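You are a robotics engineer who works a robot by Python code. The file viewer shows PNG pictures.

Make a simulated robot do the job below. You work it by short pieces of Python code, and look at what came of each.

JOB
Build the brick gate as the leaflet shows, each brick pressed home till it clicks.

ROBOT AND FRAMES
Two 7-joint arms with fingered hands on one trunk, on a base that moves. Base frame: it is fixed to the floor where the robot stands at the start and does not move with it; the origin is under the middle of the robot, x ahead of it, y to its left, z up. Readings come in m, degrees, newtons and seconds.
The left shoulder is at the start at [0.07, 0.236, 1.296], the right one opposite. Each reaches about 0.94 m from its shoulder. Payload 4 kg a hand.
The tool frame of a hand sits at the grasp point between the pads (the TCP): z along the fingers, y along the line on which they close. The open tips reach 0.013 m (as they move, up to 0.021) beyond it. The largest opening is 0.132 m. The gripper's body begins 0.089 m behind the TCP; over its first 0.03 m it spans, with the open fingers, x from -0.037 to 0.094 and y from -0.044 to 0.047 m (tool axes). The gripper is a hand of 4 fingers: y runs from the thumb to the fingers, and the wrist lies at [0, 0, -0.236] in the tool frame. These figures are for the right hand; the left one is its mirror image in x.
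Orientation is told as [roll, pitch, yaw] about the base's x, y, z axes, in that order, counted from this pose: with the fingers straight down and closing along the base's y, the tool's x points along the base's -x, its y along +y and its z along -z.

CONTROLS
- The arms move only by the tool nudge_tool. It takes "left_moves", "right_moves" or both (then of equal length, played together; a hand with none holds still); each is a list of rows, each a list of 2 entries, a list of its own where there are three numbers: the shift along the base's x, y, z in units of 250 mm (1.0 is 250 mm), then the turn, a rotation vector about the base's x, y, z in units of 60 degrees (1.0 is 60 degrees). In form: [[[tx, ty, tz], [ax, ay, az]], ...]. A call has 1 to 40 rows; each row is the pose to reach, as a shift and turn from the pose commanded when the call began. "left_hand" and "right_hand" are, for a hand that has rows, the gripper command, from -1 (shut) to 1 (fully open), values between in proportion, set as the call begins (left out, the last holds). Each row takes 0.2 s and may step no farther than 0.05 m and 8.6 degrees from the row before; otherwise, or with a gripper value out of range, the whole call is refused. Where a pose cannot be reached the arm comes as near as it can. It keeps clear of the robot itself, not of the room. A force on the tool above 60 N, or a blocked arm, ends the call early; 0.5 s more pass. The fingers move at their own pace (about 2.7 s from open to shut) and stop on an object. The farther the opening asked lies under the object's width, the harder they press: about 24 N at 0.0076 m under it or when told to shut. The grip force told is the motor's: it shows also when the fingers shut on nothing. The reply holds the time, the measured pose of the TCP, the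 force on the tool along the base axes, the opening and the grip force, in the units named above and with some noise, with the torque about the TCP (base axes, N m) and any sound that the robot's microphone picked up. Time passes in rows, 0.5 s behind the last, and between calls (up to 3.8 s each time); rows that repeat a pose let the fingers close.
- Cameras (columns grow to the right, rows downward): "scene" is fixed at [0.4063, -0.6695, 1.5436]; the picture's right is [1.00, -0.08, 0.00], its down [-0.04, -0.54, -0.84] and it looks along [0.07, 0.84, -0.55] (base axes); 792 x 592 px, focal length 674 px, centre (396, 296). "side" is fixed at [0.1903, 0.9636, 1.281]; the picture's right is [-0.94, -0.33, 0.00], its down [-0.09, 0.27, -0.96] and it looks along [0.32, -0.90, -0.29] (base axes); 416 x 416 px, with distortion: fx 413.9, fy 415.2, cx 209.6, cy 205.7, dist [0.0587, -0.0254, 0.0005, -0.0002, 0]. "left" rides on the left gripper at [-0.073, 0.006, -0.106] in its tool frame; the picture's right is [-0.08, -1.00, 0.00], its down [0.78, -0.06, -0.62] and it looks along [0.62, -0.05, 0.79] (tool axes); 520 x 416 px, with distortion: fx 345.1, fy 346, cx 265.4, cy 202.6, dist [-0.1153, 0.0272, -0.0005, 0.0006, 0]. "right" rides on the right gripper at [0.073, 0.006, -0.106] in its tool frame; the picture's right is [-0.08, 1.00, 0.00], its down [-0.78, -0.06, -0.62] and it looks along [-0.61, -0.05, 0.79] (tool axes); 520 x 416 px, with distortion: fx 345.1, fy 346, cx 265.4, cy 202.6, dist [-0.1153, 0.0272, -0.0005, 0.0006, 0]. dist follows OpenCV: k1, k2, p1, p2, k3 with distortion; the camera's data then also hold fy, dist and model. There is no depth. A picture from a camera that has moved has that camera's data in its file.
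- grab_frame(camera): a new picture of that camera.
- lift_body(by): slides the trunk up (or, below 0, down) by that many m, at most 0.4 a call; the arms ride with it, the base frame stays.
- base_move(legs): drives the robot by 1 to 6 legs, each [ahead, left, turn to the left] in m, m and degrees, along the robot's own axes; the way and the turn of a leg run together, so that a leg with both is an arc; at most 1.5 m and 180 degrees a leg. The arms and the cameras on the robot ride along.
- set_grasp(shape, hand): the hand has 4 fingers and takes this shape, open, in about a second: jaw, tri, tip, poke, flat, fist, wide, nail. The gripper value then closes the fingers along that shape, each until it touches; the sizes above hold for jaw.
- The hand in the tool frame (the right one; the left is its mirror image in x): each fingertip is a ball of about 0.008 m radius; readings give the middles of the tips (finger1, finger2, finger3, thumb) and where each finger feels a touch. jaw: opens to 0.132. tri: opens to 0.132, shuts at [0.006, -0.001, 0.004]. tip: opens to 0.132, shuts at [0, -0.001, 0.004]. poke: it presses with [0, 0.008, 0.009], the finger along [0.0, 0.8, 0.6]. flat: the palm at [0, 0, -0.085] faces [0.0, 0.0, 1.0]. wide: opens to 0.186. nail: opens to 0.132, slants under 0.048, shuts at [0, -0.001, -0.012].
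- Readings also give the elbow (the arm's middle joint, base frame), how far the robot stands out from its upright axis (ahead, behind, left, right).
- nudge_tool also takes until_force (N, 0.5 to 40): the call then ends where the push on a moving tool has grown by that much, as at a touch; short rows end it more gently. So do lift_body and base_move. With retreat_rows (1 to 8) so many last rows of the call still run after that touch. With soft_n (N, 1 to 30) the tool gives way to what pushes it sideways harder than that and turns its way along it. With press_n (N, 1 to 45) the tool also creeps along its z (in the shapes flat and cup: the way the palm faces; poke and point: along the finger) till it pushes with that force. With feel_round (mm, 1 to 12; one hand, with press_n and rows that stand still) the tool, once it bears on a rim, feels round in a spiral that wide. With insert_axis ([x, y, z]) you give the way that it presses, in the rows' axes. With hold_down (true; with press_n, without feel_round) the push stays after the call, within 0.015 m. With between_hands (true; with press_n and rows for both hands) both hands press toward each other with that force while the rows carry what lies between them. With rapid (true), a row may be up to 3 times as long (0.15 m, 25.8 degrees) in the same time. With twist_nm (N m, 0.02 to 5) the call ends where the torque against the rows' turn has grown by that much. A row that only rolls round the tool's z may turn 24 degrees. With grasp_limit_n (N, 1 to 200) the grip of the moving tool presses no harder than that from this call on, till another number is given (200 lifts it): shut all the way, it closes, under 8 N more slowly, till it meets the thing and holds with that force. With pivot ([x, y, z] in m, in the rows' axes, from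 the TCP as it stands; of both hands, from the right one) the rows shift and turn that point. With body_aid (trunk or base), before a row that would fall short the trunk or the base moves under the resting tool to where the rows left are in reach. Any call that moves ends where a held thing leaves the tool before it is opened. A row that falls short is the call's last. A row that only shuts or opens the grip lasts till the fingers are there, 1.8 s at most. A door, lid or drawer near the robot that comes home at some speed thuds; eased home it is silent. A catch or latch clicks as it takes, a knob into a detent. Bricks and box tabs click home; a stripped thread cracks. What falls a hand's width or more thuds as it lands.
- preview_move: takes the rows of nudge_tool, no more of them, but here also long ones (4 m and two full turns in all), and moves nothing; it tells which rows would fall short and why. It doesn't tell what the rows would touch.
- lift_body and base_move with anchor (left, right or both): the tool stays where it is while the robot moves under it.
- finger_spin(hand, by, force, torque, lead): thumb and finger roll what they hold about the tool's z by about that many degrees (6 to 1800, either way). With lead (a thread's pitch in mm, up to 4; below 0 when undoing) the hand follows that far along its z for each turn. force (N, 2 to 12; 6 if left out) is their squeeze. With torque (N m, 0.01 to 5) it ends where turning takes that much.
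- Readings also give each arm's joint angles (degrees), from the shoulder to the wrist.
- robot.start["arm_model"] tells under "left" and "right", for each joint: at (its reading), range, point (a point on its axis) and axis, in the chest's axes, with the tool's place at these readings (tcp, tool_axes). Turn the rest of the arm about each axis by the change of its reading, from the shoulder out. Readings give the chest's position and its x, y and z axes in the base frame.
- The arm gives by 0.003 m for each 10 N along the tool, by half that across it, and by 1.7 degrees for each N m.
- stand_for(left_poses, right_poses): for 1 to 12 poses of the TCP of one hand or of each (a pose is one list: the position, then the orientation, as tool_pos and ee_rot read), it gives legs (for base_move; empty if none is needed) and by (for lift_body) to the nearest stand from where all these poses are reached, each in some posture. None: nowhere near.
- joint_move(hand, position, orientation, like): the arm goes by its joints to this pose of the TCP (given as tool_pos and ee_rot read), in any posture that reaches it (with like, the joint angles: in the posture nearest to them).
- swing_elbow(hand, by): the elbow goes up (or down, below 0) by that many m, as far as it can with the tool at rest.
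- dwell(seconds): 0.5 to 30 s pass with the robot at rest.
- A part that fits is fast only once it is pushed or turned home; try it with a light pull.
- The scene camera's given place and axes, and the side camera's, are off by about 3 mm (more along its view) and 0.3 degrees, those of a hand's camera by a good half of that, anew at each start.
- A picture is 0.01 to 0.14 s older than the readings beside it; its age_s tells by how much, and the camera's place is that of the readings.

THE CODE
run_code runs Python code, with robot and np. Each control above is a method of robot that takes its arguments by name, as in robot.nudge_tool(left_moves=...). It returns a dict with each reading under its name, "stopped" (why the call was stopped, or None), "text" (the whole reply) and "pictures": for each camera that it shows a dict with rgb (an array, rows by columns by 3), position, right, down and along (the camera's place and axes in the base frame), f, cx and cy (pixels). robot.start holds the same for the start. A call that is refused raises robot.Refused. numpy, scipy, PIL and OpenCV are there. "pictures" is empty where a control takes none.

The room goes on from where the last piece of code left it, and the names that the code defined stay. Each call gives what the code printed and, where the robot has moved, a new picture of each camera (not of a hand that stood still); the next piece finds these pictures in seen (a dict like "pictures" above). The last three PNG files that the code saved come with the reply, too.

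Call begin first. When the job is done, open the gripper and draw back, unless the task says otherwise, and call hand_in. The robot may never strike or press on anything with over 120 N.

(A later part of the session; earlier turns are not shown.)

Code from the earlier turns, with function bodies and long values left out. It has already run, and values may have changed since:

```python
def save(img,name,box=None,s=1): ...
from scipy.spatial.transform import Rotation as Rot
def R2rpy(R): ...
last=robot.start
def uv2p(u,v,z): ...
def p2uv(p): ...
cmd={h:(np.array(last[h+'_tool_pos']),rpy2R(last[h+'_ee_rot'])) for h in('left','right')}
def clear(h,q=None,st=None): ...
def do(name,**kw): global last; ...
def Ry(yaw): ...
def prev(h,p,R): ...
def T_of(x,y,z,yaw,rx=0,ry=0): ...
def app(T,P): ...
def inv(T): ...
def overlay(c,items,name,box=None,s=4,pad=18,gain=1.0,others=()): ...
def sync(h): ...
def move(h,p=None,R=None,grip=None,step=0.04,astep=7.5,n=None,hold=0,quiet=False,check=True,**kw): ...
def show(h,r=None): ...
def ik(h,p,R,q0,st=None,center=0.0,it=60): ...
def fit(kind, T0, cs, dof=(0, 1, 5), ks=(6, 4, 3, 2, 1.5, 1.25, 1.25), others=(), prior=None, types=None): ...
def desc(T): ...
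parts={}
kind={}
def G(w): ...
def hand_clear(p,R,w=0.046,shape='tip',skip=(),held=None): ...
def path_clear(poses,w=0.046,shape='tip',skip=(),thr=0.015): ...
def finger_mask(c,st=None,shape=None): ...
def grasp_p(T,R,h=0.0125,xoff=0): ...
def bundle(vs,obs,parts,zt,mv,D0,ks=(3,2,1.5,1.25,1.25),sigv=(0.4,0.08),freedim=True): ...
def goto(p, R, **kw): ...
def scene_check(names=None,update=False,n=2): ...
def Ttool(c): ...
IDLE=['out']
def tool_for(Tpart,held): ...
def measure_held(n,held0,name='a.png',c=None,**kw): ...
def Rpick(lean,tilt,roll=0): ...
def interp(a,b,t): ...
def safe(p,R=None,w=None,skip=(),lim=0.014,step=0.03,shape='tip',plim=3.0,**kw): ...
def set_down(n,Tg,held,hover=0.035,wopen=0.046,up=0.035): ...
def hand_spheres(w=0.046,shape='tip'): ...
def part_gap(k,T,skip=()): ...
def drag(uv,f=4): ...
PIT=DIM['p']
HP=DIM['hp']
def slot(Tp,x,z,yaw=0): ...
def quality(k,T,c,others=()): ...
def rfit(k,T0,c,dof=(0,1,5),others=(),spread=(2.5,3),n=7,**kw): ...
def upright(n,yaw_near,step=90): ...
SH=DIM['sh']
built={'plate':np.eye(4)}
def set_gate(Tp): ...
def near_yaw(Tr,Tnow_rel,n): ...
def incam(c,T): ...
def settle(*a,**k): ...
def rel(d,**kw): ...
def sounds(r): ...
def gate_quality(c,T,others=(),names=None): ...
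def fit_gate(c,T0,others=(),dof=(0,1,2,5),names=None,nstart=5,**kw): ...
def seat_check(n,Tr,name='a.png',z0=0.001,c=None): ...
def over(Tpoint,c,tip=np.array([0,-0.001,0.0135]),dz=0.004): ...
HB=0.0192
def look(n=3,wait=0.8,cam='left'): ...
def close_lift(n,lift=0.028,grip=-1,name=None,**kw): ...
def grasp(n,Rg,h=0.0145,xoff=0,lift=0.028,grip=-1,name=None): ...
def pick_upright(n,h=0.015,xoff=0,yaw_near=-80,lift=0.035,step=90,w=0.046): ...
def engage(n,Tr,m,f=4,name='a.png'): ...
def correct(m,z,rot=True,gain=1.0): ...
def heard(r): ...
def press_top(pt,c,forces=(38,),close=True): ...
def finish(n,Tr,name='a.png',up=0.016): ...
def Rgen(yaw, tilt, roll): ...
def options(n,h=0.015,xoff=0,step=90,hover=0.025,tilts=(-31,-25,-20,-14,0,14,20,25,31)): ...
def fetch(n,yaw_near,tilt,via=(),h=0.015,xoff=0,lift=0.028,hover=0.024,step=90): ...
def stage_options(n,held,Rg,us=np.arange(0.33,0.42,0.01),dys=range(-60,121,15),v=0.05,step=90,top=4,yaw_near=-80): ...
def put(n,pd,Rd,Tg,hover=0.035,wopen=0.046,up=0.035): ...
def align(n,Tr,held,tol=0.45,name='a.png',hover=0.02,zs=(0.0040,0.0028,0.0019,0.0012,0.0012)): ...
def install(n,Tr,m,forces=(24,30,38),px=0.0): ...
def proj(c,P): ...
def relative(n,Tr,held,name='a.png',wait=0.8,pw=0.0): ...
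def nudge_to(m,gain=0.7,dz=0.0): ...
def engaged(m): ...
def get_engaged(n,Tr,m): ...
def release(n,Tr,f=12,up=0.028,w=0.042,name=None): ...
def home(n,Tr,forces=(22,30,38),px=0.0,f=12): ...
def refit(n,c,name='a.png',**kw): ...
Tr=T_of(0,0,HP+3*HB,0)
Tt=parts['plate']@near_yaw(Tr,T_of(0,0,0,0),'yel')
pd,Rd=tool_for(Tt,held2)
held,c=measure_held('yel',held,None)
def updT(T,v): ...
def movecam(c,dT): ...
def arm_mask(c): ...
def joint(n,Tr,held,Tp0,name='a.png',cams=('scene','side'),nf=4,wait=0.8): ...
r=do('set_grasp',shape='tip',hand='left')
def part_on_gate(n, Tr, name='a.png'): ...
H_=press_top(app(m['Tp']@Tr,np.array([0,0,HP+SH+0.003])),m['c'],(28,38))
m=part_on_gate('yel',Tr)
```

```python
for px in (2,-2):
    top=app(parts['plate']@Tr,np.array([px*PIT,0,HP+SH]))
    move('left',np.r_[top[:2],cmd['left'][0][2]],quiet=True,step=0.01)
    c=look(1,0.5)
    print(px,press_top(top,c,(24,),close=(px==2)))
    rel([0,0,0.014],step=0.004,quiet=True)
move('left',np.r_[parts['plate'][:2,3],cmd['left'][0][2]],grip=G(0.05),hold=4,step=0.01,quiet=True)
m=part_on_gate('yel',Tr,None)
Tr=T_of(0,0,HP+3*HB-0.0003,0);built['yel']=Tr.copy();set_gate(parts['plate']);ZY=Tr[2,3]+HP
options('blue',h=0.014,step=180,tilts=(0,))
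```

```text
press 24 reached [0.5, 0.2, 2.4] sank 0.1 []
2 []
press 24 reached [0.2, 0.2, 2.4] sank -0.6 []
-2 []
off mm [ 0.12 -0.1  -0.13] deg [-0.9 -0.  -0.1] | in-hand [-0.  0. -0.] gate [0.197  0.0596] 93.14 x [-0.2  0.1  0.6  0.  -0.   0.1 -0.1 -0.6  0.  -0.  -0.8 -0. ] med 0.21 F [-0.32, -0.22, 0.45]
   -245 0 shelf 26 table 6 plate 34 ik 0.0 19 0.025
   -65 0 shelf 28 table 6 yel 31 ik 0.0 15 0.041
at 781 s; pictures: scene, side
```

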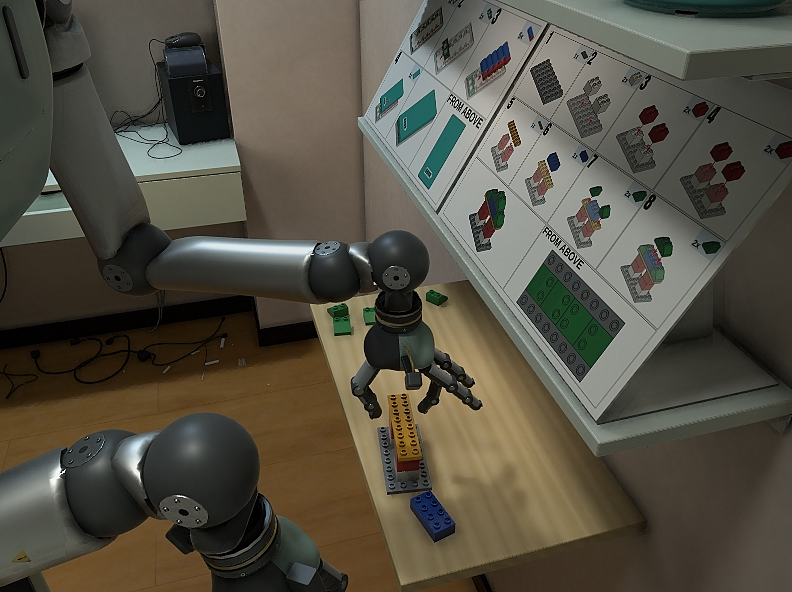

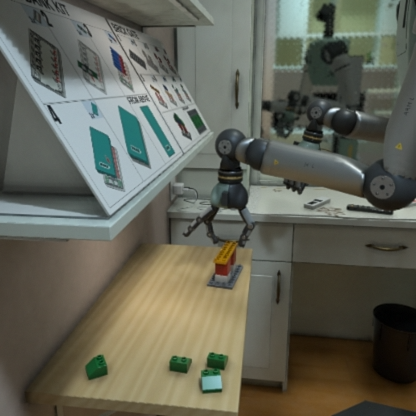

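```python
IDLE[0]='out'
safe(uv2p(0.19,0.055,0.905))
safe(uv2p(0.078,0.055,0.905),Ry(-65))
safe(uv2p(0.082,0.06,0.86))
held=pick_upright('blue',h=0.014,yaw_near=-65,step=180,lift=0.012)
safe(uv2p(0.07,0.055,0.85))
Tr=T_of(0,0,ZY,0)
Tt=parts['plate']@near_yaw(Tr,inv(parts['plate'])@Ttool({'tool':cmd['left']})@held,'blue');pd,Rd=tool_for(Tt,held);print(pd,R2rpy(Rd))
safe(np.r_[cmd['left'][0][:2],pd[2]+0.02])
```

```text
at [0.1896 0.0555 0.9055] q [   8.    1.  -22.   95.   13. -102.   12.] clear 0.033 body {}
at [0.0755 0.0566 0.9045] q [ 18.  -7. -36.  80.  30. -99.  30.] clear 0.03 body {}
Traceback (most recent call last):
  File "code90", line 5, in <module>
    safe(uv2p(0.082,0.06,0.86))
    ~~~~^^^^^^^^^^^^^^^^^^^^^^^
  File "code34", line 15, in safe
    if 'every row is in reach' not in t_: raise Short(t_.split('\n')[0])
                                          ^^^^^^^^^^^^^^^^^^^^^^^^^^^^^^
Short: left hand would fall short: row 1, 2 (row 1: the arm would meet the robot's body; short by 0.022 m and 0.0 degrees; another posture of the arm reaches the last pose; with body_aid the robot looks for a place from which the rows are in reach)
at 785 s; pictures: scene, left, side
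```

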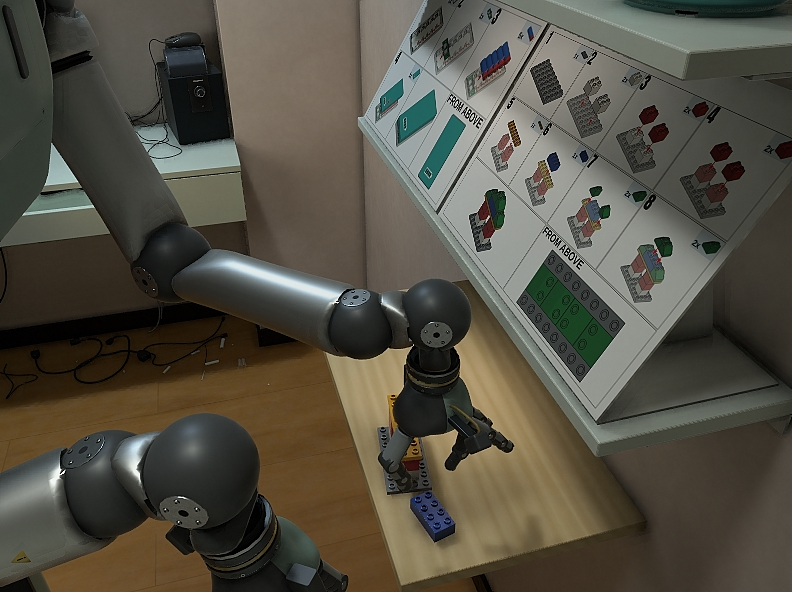

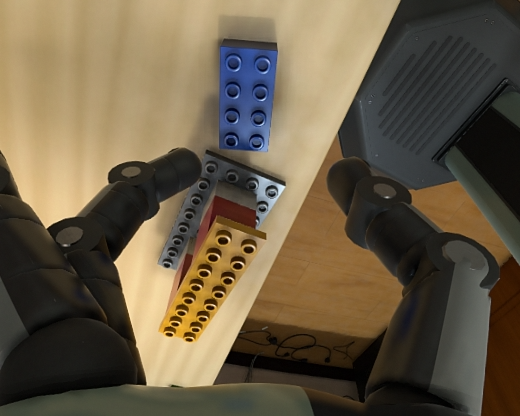

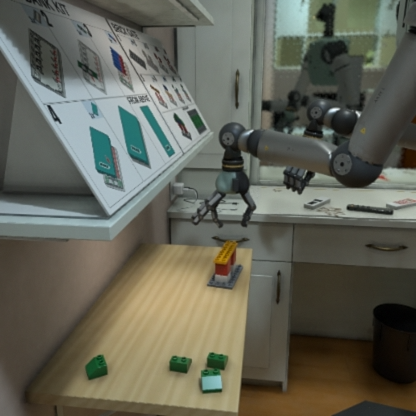

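```python
print(last['left_elbow'],last['left_joint angles'])
r=do('swing_elbow',hand='left',by=0.015);show('left');print(r['left_elbow'],r['left_joint angles'],clear('left'))
prev('left',uv2p(0.082,0.066,0.817),Ry(-65))
```

```text
[0.1832, 0.0783, 1.1209] [17.8, -7.3, -35.6, 79.5, 30.3, -99.3, 29.8]
left t 785.4 pos [0.4918, -0.0891, 0.9044] rot [0.0, -0.1, -65.2] F [-0.3, 0.5, -0.1] w 0.0494 gf 0.0 stop None
[0.182, 0.0829, 1.1175] [17.8, -7.3, -35.5, 79.5, 30.3, -99.3, 29.7] {'j6': 0.034, 'j5': 0.099, 'fore': 0.115, 'body': 0.029, 'cam': 0.085}
left hand would fall short: row 1 (row 1: the arm would meet the robot's body; short by 0.088 m and 0.0 degrees; another posture of the arm reaches the last pose; with body_aid the robot looks for a place from which the rows are in reach)
at 785 s; pictures: scene, side
```

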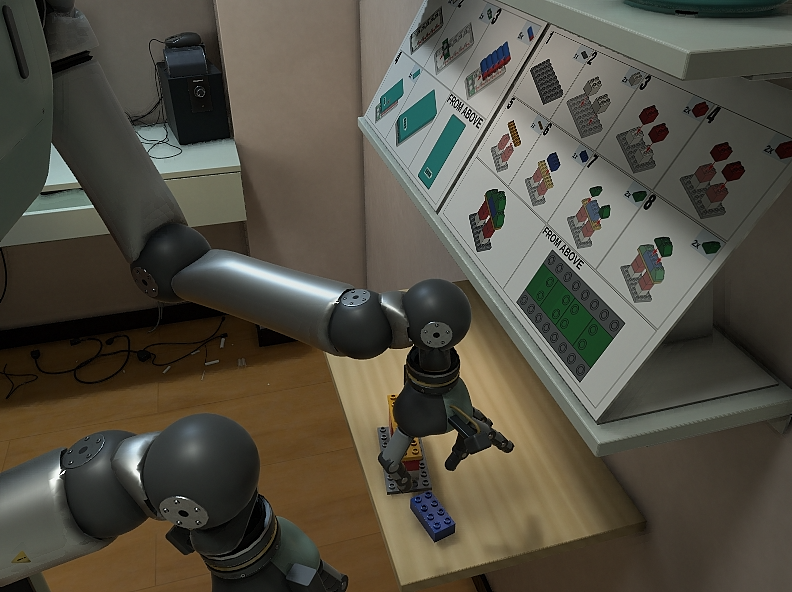

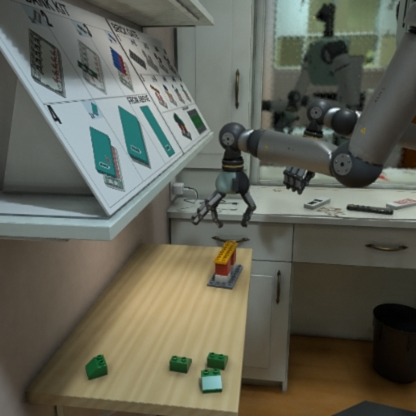

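```python
pb=uv2p(0.082,0.066,0.817)
for dy,dz in ((0,0),(0,-0.06),(-0.06,0),(-0.06,-0.04)):
    st={'chest axes':last['chest axes'],'chest position':np.array(last['chest position'])+[0,dy,dz]}
    for j5 in(30,0,-30):
        q,e,mg=ik('left',pb,Ry(-65),[18,-5,-35,70,j5,-88,30+(30-j5)*0.7],st);print(dy,dz,q.round(),round(e,4),min(clear('left',q,st).values()))
print(last['stands out'],last['robot x, y, heading'])
```

```text
0 0 [ 17. -12. -26.  63.  25. -83.  27.] 0.0 0.041
0 0 [ 17.  -9. -26.  65.   0. -84.  50.] 0.0 0.041
0 0 [ 20.  -6. -25.  63. -25. -83.  74.] 0.0 0.041
0 -0.06 [ 18.  -9. -31.  74.  29. -94.  28.] 0.0 0.041
0 -0.06 [ 16.  -8. -26.  76.   0. -94.  50.] 0.0 0.041
0 -0.06 [ 18.  -9. -20.  74. -29. -94.  74.] 0.0 0.041
-0.06 0 [ 14.  -8. -21.  69.  24. -85.  23.] 0.0 0.041
-0.06 0 [ 14.  -5. -19.  71.  -2. -86.  46.] 0.0 0.041
-0.06 0 [ 17.  -3. -18.  68. -29. -84.  71.] 0.0 0.041
-0.06 -0.04 [ 14.  -6. -25.  77.  26. -92.  23.] 0.0 0.041
-0.06 -0.04 [ 13.  -5. -19.  78.  -2. -92.  46.] 0.0 0.041
-0.06 -0.04 [ 15.  -5. -14.  76. -31. -92.  70.] 0.0 0.041
[0.622, 0.288, 0.299, 0.364] [-0.0147, -0.0963, 0.9]
at 785 s; pictures: none, as the robot has not moved
```

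```python
r=do('base_move',legs=[[0,-0.08,0]],anchor='left');show('left');show('right');print(r['robot x, y, heading'],r['left_joint angles'],clear('left'));sync('left');sync('right')
IDLE[0]='out'
safe(uv2p(0.082,0.06,0.86),Ry(-65))
held=pick_upright('blue',h=0.014,yaw_near=-65,step=180,lift=0.012)
safe(uv2p(0.07,0.055,0.85))
Tr=T_of(0,0,ZY,0)
Tt=parts['plate']@near_yaw(Tr,inv(parts['plate'])@Ttool({'tool':cmd['left']})@held,'blue');pd,Rd=tool_for(Tt,held);print(pd,R2rpy(Rd))
safe(np.r_[cmd['left'][0][:2],pd[2]+0.02])
```

```text
left t 787.9 pos [0.4915, -0.0886, 0.9047] rot [-0.1, -0.1, -65.2] F [0.3, -0.2, 0.4] w 0.0494 gf 0.0 stop None
right t 787.9 pos [0.3502, -0.4136, 0.9608] rot [6.1, -10.3, -30.3] F [0.7, 0.0, 0.3] w 0.0203 gf 0.1 stop None
[-0.0105, -0.1762, 1.2] [13.7, -1.4, -28.3, 87.4, 28.5, -101.4, 23.6] {'j6': 0.034, 'j5': 0.101, 'fore': 0.12, 'body': 0.03, 'cam': 0.085}
at [0.0801 0.0605 0.858 ] q [ 12.  -4. -24.  80.  27. -94.  21.] clear 0.03 j6 {}
at [0.0823 0.0659 0.8575] q [ 13.  -4. -23.  79.  27. -93.  21.] clear 0.026 j6 {}
blue xyz 0.4991 -0.0810 0.7988  rpy 0.0 0.0 114.7  uv 0.082 0.066 moved [-0.7 -0.1 -0.8] -0.0 {'n': 566, 'med': 0.16, 'inl': 0.89}
grasp clearance {'table': 5.5}
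w 0.0279 gf 24.3 F [0.8, -0.8, 0.1] [None, [0.0003, 0.0162, 0.0045], None, [0.0001, -0.0148, 0.0021]]
held blue xyz 0.4982 -0.0827 0.8120  rpy 0.2 -0.1 114.4  uv 0.080 0.064 {'n': 510, 'med': 0.15, 'inl': 0.88} in tool [ 0.5  0.8 17.7] change [ 0.5 -0.2 -0.3] [ 0.3 -0.2 -0.1]
at [0.0718 0.0552 0.8477] q [ 12.  -5. -25.  78.  27. -92.  22.] clear 0.038 j6 {}
[0.4696 0.0304 0.8867] [  0.2848   0.2029 -86.9583]
at [0.0724 0.0555 0.9073] q [  14.   -1.  -30.   88.   29. -102.   24.] clear 0.031 body {}
at 800 s; pictures: scene, right, left, side
```

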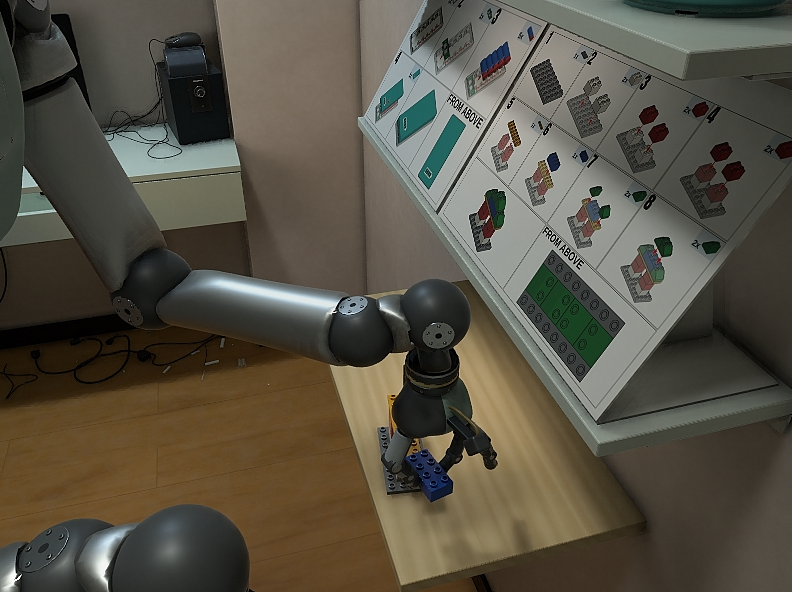

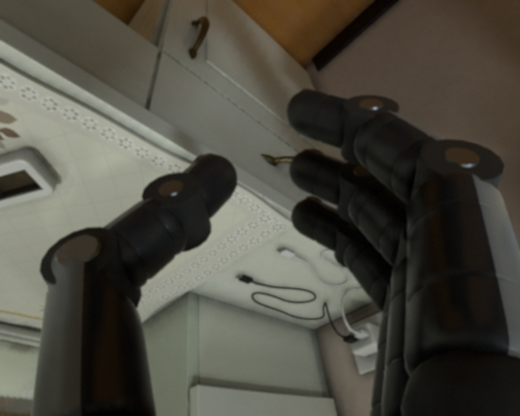

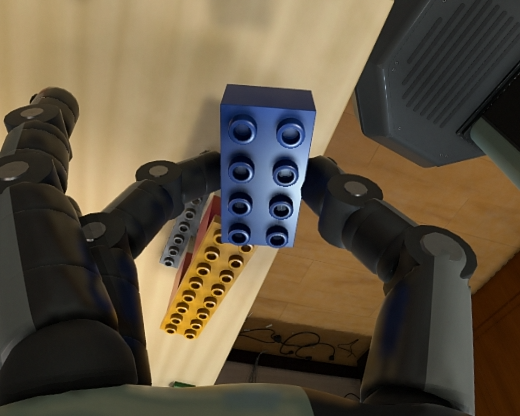

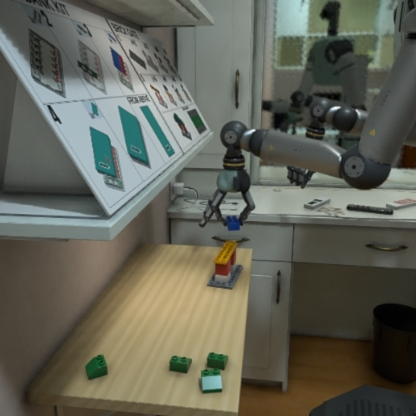

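```python
m=align('blue',Tr,held,name='a.png',tol=0.4)
m=get_engaged('blue',Tr,m);print(engaged(m))
```

```text
seat clearance {'yel': 9.0}
at [0.1983 0.0598 0.9068] q [   5.    3.  -11.   98.   17. -103.   -4.] clear 0.026 body {}
off mm [ 1.67 -0.56 13.  ] deg [0.6 0.3 0.2] | in-hand [-0.2 -0.1 -0.2] 0.93 | gate [0.198  0.0595 0.7995] 93.5 0.84 F [-0.05, 0.17, -0.16]
  asked (plate axes) [-1.57  0.67 -4.8 ] [0.0, -0.5, -0.7] None
off mm [-0.04  0.83  7.65] deg [ 0.1 -0.2 -0.1] | in-hand [-0.  0. -0.] 0.94 | gate [0.1974 0.0596 0.8005] 93.1 0.89 F [0.02, -0.04, 0.14]
  asked (plate axes) [ 0.03 -0.54 -0.65] [-0.6, -0.1, -0.4] None
off mm [-0.33 -0.03  6.86] deg [ 0.1 -0.1 -0. ] | in-hand [-0.  0. -0.] 0.93 | gate [0.1983 0.06   0.8012] 93.1 0.83 F [-0.17, 0.03, -0.03]
  asked (plate axes) [ 0.21  0.02 -1.45] [-0.3, 0.2, 0.1] None
off mm [ 0.6  -0.12  5.98] deg [ 0.1 -0.2 -0.1] | in-hand [ 0. -0.  0.] 0.93 | gate [0.197  0.0598 0.8003] 93.2 0.86 F [0.29, -0.14, 0.05]
  down: stop True [0.4, 0.7, 0.7] []
off mm [ 0.38 -0.03  3.18] deg [ 0.1 -0.1  0. ] | in-hand [ 0.1 -0.2  0.2] 0.94 | gate [0.1972 0.0604 0.8003] 93.1 0.87 F [0.28, -0.23, 0.47]
True
at 814 s; pictures: scene, left, side, a.png, b.png
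```

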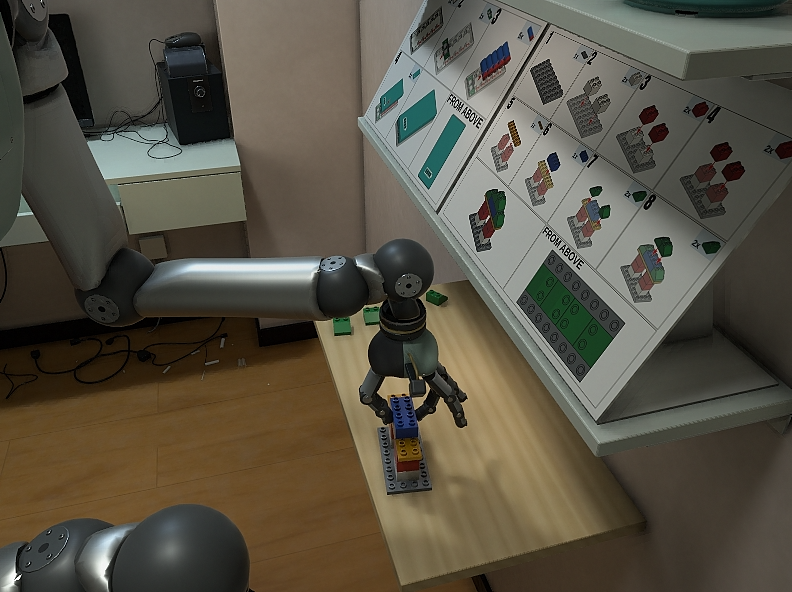

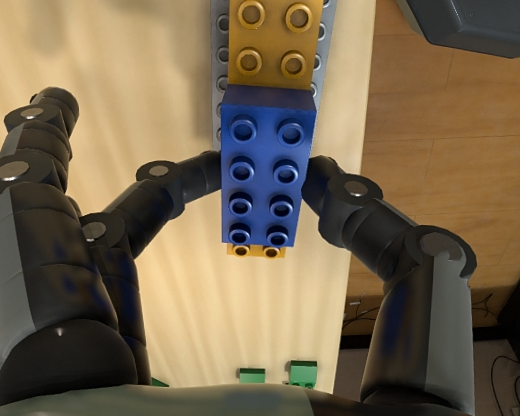

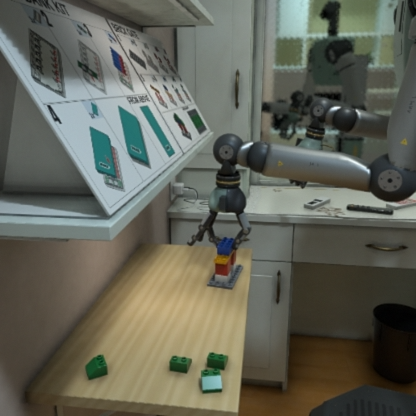

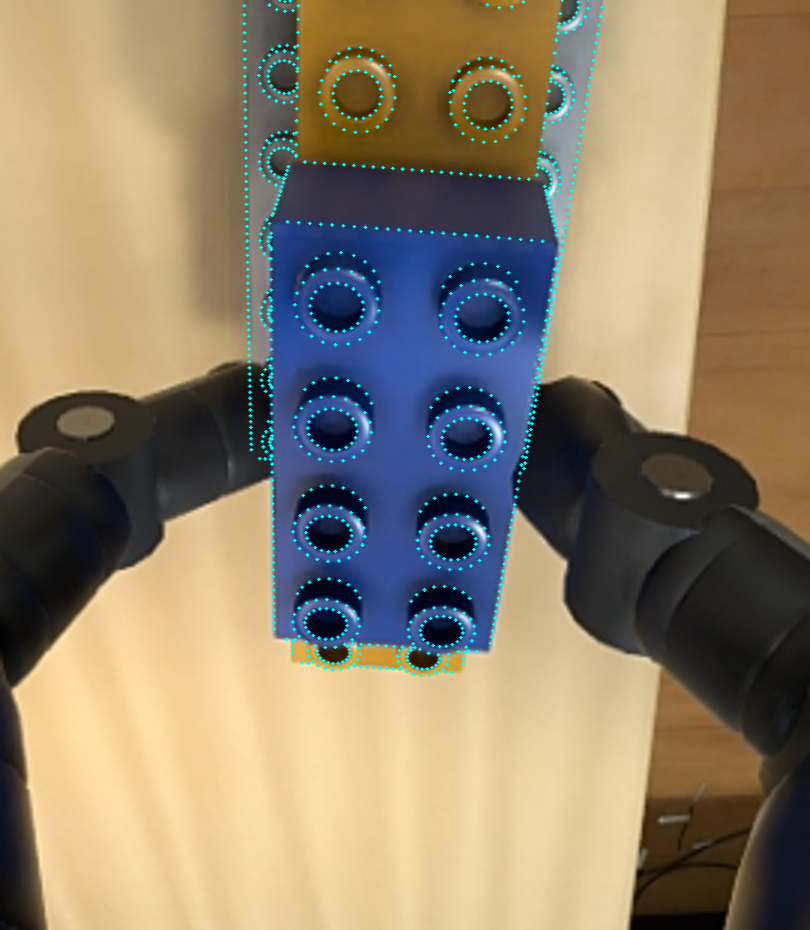

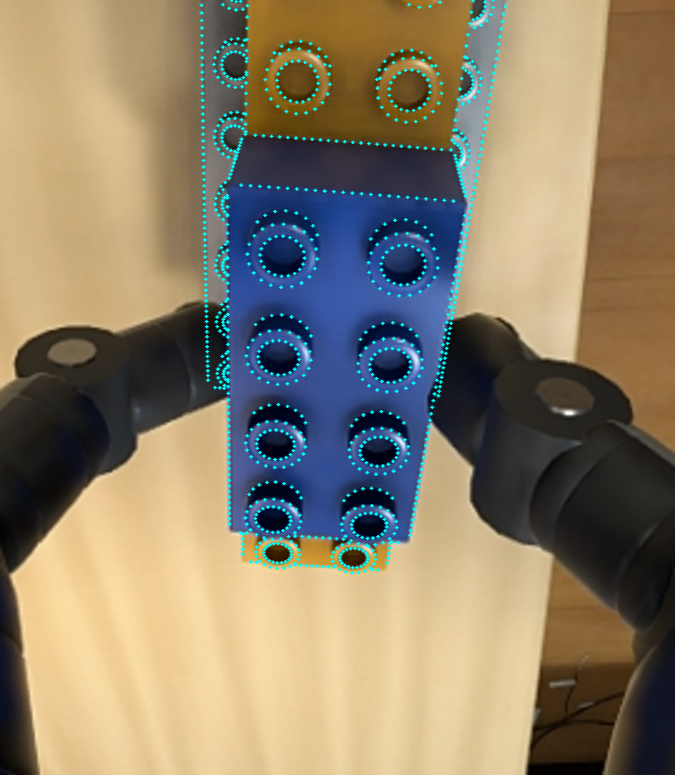

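```python
print(home('blue',Tr,forces=(28,38)));print(clear('left'))
```

```text
seat [1.8, 0.6, 1.0] []
open [-0.4, 0.9, 0.4] 0.0427 []
blue z,tilt only off mm [0.   0.   3.27] deg [-0.3 -0.1 -0. ] | blue free off mm [ 0.27 -0.08  2.95] deg [-0.6 -0.4 -0.1] | 0.88 gate xyz 0.4715 0.0318 0.7992  rpy 0.0 0.0 93.1  uv 0.198 0.061 {'n': 808, 'med': 0.15, 'inl': 0.88}
press 28 reached [1.2, 0.6, 3.4] sank 4.1 []
press 38 reached [-1.6, 1.1, 4.0] sank 7.4 []
blue z,tilt only off mm [0.   0.   2.21] deg [-0.2  0.3  0. ] | blue free off mm [0.22 0.34 2.02] deg [0.7 0.  0.2] | 0.79 gate xyz 0.4738 0.0321 0.7997  rpy 0.0 0.0 92.5  uv 0.198 0.063 {'n': 744, 'med': 0.17, 'inl': 0.8}
[]
{'j6': 0.034, 'j5': 0.096, 'fore': 0.119, 'body': 0.022, 'cam': 0.087}
at 843 s; pictures: scene, left, side, a.png
```

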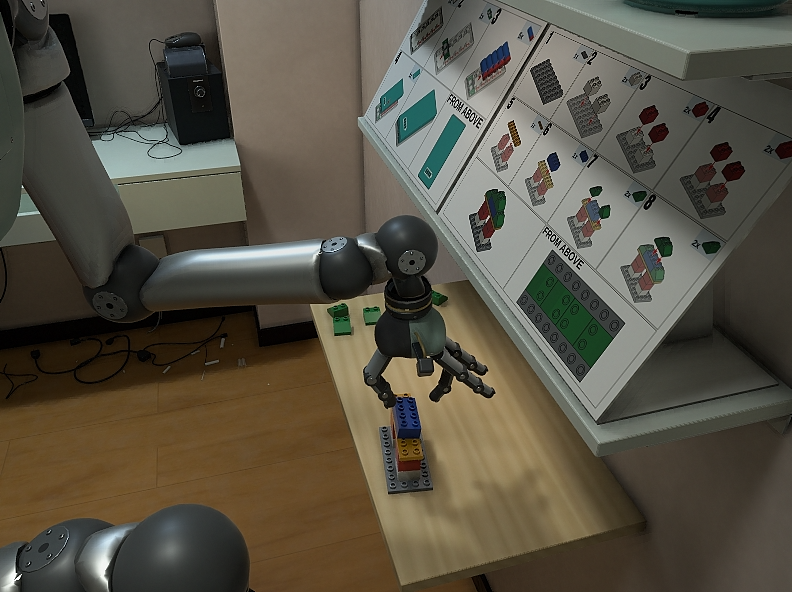

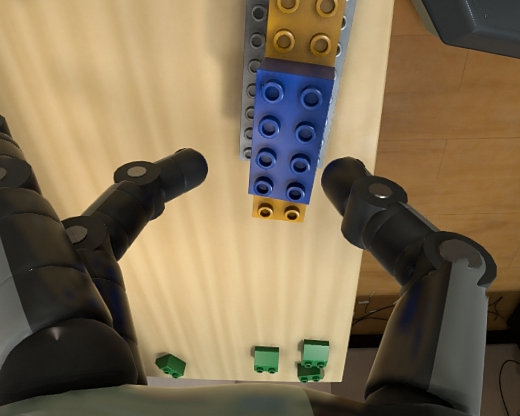

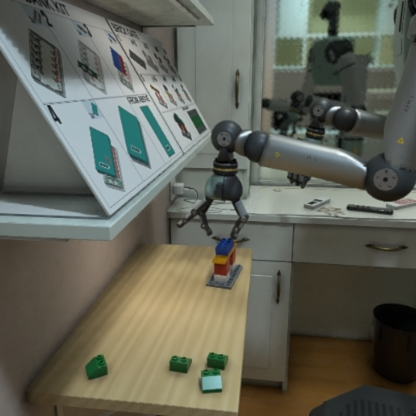

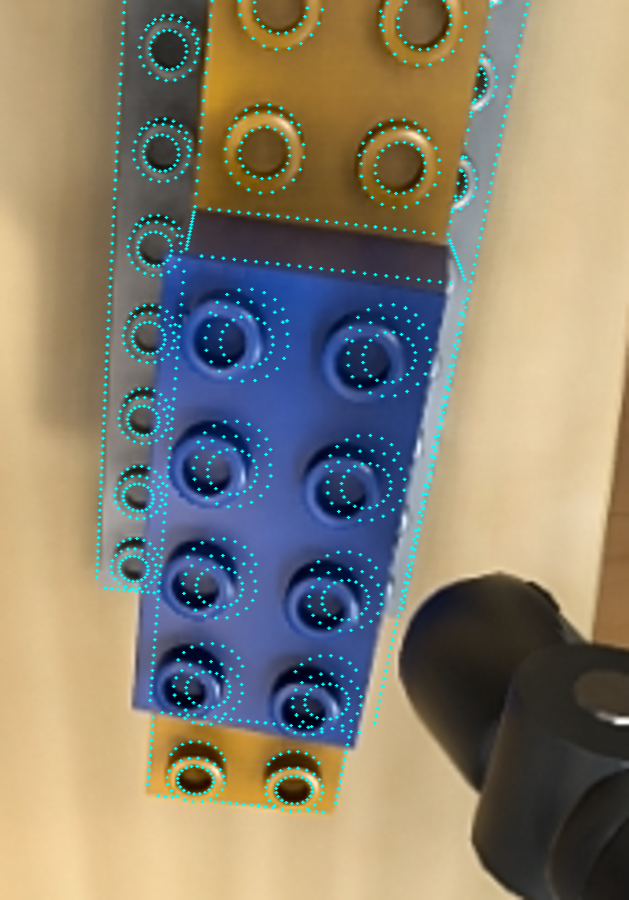

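```python
show('left');print(p2uv(cmd['left'][0]))
c=look(3,0.5);Tp,inf2=fit_gate(c,parts['plate'],[('b24',parts['plate']@Tr)]);print(desc(Tp),inf2)
best=None
for roll in (-12,-8,-4,0,4,8,12):
    T0=Tp@Tr@T_of(0,0,0.003,0,rx=roll);T,inf=fit('b24',T0,[c],dof=range(6),ks=(5,4,3,2,1.5,1.25,1.25));q=quality('b24',T,c)
    E=inv(Tp@Tr)@T;print(roll,round(q),(E[:3,3]*1000).round(1),Rot.from_matrix(E[:3,:3]).as_euler('xyz',degrees=True).round(1),inf)
    if best is None or q>best[0]: best=(q,T)
overlay(c,[('b24',best[1])]+[(kind[k],Tp@built[k]) for k in built],'a.png',s=None)
save(look(4,0,'scene')['rgb'],'b.png',(365,380,455,500),8)
```

```text
left t 843.3 pos [0.4844, 0.0339, 0.9197] rot [2.9, 0.4, -87.1] F [0.1, 0.3, 0.2] w 0.0456 gf 0.0 stop None
[0.1971 0.0734 0.9206]
xyz 0.4738 0.0321 0.7997  rpy 0.0 0.0 92.5  uv 0.198 0.063 {'n': 757, 'med': 0.18, 'inl': 0.82}
-12 86 [0.  3.2 2.7] [ 3.   0.1 -1.2] {'n': 298, 'med': 0.11, 'inl': 0.85}
-8 79 [0.2 2.4 2. ] [ 0.7  0.1 -1. ] {'n': 285, 'med': 0.13, 'inl': 0.83}
-4 77 [ 1.9  0.7 -2.8] [-1.5 -0.9  0.6] {'n': 308, 'med': 0.14, 'inl': 0.77}
0 147 [0.  3.3 2.7] [10.8  0.2  0.3] {'n': 402, 'med': 0.19, 'inl': 0.79}
4 303 [ 0.2 -0.1  1.8] [ 7.3 -0.1 -0.1] {'n': 568, 'med': 0.12, 'inl': 0.94}
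8 303 [ 0.2 -0.1  1.8] [ 7.3 -0.1 -0.1] {'n': 568, 'med': 0.12, 'inl': 0.94}
12 303 [ 0.2 -0.1  1.8] [ 7.3 -0.1 -0.1] {'n': 568, 'med': 0.12, 'inl': 0.94}
at 844 s; pictures: scene, side, a.png, b.png
```

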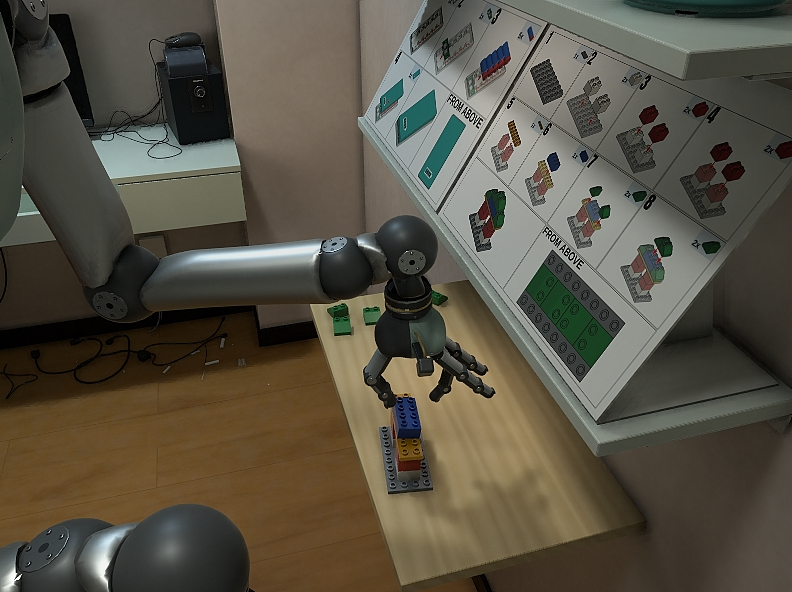

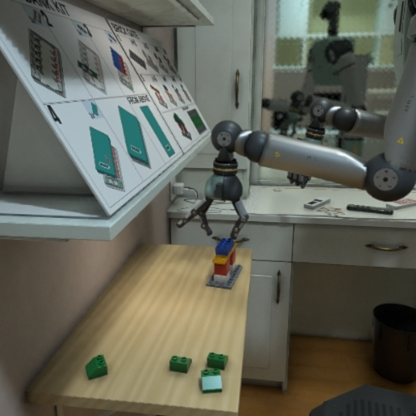

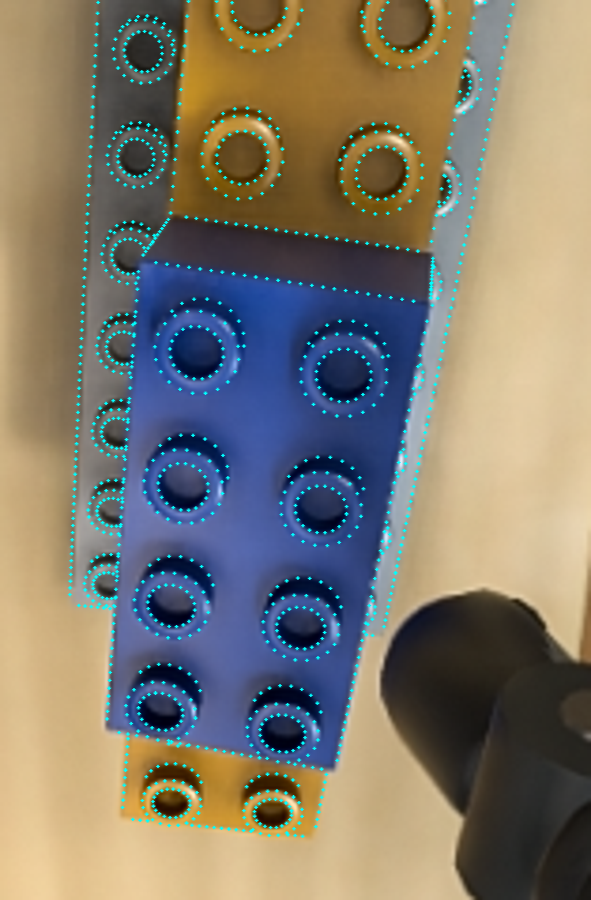

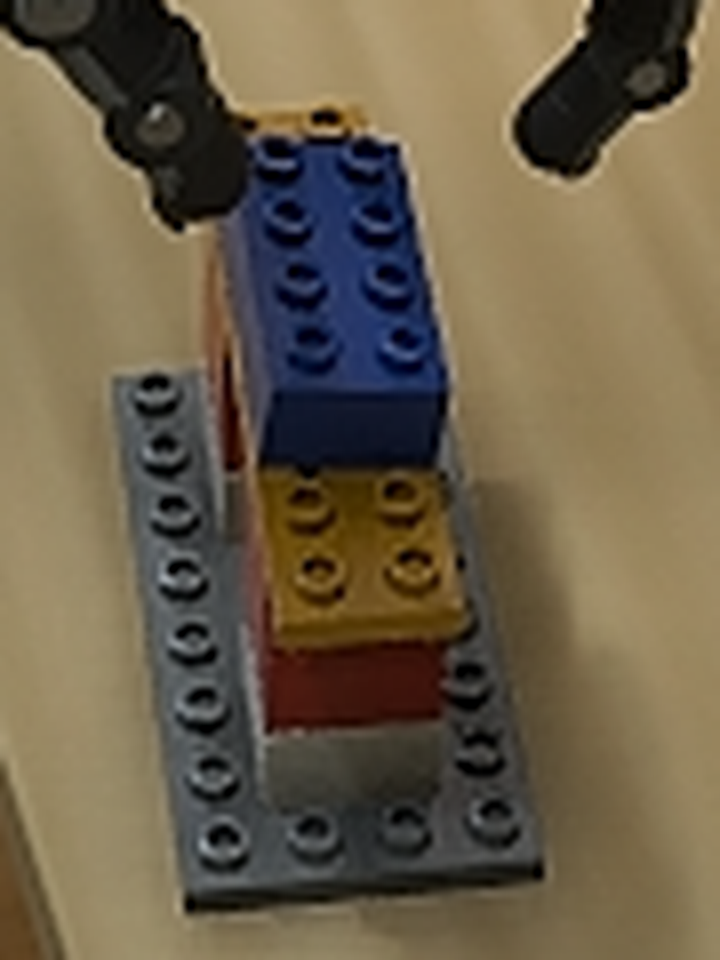

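```python
import inspect
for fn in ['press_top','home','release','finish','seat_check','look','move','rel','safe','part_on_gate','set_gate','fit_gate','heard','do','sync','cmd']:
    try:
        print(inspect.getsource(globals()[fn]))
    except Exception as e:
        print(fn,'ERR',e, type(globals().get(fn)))
print(cmd('left') if callable(cmd) else cmd)
```

```text
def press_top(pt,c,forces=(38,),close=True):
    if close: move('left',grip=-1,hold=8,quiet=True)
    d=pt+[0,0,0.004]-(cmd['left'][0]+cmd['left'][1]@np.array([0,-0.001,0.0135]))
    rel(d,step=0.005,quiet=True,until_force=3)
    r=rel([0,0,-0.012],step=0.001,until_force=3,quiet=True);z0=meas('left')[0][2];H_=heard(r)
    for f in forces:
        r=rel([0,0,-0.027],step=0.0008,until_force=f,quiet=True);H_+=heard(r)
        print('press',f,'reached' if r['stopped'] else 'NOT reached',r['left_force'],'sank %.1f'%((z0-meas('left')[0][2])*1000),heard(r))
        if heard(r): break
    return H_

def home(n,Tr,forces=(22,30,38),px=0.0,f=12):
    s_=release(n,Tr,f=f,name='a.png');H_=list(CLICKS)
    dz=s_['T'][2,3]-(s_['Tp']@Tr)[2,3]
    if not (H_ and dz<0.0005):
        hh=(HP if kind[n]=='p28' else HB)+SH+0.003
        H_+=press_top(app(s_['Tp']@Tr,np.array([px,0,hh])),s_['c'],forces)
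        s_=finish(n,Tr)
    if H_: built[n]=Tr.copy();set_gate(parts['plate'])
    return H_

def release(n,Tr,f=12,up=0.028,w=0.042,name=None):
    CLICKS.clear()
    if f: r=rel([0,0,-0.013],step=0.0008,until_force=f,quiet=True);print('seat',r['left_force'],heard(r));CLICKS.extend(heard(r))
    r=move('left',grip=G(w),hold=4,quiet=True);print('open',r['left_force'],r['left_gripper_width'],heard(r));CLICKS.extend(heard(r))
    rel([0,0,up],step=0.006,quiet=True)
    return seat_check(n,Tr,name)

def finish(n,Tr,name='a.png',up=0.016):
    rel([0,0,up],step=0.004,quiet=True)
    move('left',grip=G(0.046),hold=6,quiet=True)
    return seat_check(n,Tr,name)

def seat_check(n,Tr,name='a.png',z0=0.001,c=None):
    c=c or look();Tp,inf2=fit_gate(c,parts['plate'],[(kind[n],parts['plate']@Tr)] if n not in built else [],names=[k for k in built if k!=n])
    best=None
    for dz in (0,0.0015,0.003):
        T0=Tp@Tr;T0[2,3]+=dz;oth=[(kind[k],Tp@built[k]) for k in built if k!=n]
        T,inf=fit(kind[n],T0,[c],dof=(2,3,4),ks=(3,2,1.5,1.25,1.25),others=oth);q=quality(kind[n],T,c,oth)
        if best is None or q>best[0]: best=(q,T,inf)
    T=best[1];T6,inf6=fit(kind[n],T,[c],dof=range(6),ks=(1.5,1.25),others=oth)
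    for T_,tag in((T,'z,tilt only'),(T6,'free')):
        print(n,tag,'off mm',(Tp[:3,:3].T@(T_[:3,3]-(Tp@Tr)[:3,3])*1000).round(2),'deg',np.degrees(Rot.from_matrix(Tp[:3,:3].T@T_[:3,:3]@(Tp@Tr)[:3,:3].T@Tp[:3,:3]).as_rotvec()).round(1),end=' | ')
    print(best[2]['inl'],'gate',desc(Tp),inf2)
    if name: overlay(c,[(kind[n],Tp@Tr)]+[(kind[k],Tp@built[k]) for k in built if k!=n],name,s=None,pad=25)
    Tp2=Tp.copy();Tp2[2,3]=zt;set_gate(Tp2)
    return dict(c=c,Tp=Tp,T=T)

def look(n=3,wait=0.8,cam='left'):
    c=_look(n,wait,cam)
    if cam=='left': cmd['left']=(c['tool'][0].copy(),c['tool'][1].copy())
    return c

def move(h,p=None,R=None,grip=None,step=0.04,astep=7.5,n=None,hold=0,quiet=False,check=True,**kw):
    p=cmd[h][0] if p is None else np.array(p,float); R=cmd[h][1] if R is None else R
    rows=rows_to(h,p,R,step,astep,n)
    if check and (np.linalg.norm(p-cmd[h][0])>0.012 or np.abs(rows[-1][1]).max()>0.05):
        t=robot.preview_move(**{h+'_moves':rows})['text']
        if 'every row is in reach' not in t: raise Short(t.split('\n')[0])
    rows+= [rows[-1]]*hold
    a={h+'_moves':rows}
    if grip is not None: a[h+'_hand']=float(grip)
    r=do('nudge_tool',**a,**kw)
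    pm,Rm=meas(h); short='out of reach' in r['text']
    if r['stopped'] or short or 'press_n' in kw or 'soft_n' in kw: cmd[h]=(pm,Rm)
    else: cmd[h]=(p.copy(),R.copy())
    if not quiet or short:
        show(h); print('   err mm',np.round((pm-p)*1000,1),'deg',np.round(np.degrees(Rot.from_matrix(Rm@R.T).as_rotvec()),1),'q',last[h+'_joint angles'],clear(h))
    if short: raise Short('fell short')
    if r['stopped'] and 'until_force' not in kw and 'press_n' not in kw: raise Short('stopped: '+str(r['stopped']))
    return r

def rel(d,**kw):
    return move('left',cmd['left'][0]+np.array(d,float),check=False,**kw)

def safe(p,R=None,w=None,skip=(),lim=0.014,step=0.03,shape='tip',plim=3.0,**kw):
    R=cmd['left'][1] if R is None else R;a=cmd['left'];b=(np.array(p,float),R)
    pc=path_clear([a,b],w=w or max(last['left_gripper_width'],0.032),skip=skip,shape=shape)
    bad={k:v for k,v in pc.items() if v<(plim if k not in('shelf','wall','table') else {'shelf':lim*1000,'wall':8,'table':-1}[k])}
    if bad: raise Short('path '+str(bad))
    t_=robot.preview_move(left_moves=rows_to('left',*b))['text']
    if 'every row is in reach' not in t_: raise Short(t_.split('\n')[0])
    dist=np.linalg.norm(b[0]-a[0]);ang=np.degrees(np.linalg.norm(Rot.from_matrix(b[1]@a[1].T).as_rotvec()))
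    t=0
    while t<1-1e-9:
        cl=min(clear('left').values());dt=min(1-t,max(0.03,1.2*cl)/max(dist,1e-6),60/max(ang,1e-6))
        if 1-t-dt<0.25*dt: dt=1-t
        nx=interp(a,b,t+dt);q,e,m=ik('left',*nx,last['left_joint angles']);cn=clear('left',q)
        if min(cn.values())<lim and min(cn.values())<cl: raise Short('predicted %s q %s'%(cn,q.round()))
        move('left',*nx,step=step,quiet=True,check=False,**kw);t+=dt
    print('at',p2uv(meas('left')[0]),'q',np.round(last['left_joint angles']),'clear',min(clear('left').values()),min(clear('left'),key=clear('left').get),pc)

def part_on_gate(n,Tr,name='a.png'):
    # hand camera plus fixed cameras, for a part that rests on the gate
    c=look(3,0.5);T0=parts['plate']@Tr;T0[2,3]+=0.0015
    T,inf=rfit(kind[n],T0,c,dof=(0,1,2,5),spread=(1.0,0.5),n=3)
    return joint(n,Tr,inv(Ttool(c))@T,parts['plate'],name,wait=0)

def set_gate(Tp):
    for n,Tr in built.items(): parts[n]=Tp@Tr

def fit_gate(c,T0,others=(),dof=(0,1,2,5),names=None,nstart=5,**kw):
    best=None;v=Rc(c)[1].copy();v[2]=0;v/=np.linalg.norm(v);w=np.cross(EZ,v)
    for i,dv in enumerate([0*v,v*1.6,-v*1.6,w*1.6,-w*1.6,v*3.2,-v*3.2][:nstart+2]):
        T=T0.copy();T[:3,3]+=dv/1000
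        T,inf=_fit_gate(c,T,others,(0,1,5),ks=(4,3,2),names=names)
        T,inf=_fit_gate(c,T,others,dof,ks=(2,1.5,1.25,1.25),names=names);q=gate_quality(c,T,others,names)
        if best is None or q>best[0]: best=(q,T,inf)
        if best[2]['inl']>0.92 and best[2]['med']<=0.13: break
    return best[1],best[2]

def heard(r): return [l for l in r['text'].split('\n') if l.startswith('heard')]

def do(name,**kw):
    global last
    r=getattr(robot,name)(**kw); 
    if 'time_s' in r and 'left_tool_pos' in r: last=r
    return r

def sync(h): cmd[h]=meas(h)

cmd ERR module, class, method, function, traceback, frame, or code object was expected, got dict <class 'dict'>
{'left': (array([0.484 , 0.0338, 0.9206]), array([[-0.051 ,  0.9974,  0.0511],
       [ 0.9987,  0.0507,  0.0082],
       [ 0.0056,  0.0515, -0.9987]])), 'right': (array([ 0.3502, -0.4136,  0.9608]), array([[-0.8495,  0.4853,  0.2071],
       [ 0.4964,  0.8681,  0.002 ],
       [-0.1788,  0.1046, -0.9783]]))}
at 844 s; pictures: none, as the robot has not moved
```

```python
c=look()
save(c['rgb'],'a.png',None,2)
s=robot.grab_frame(camera='scene')['pictures']['scene'];save(s['rgb'],'b.png',None,1)
s2=robot.grab_frame(camera='side')['pictures']['side'];save(s2['rgb'],'c.png',None,2)
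show('left');print(desc(parts['plate']),p2uv(parts['plate'][:3,3]))
```

```text
left t 844.6 pos [0.4844, 0.0338, 0.9197] rot [2.9, 0.5, -87.1] F [-0.8, 0.2, -0.3] w 0.0456 gf 0.1 stop None
xyz 0.4738 0.0321 0.7995  rpy 0.0 0.0 92.5  uv 0.198 0.063 [0.1975 0.0631 0.7995]
at 845 s; pictures: scene, side, a.png, b.png, c.png
```

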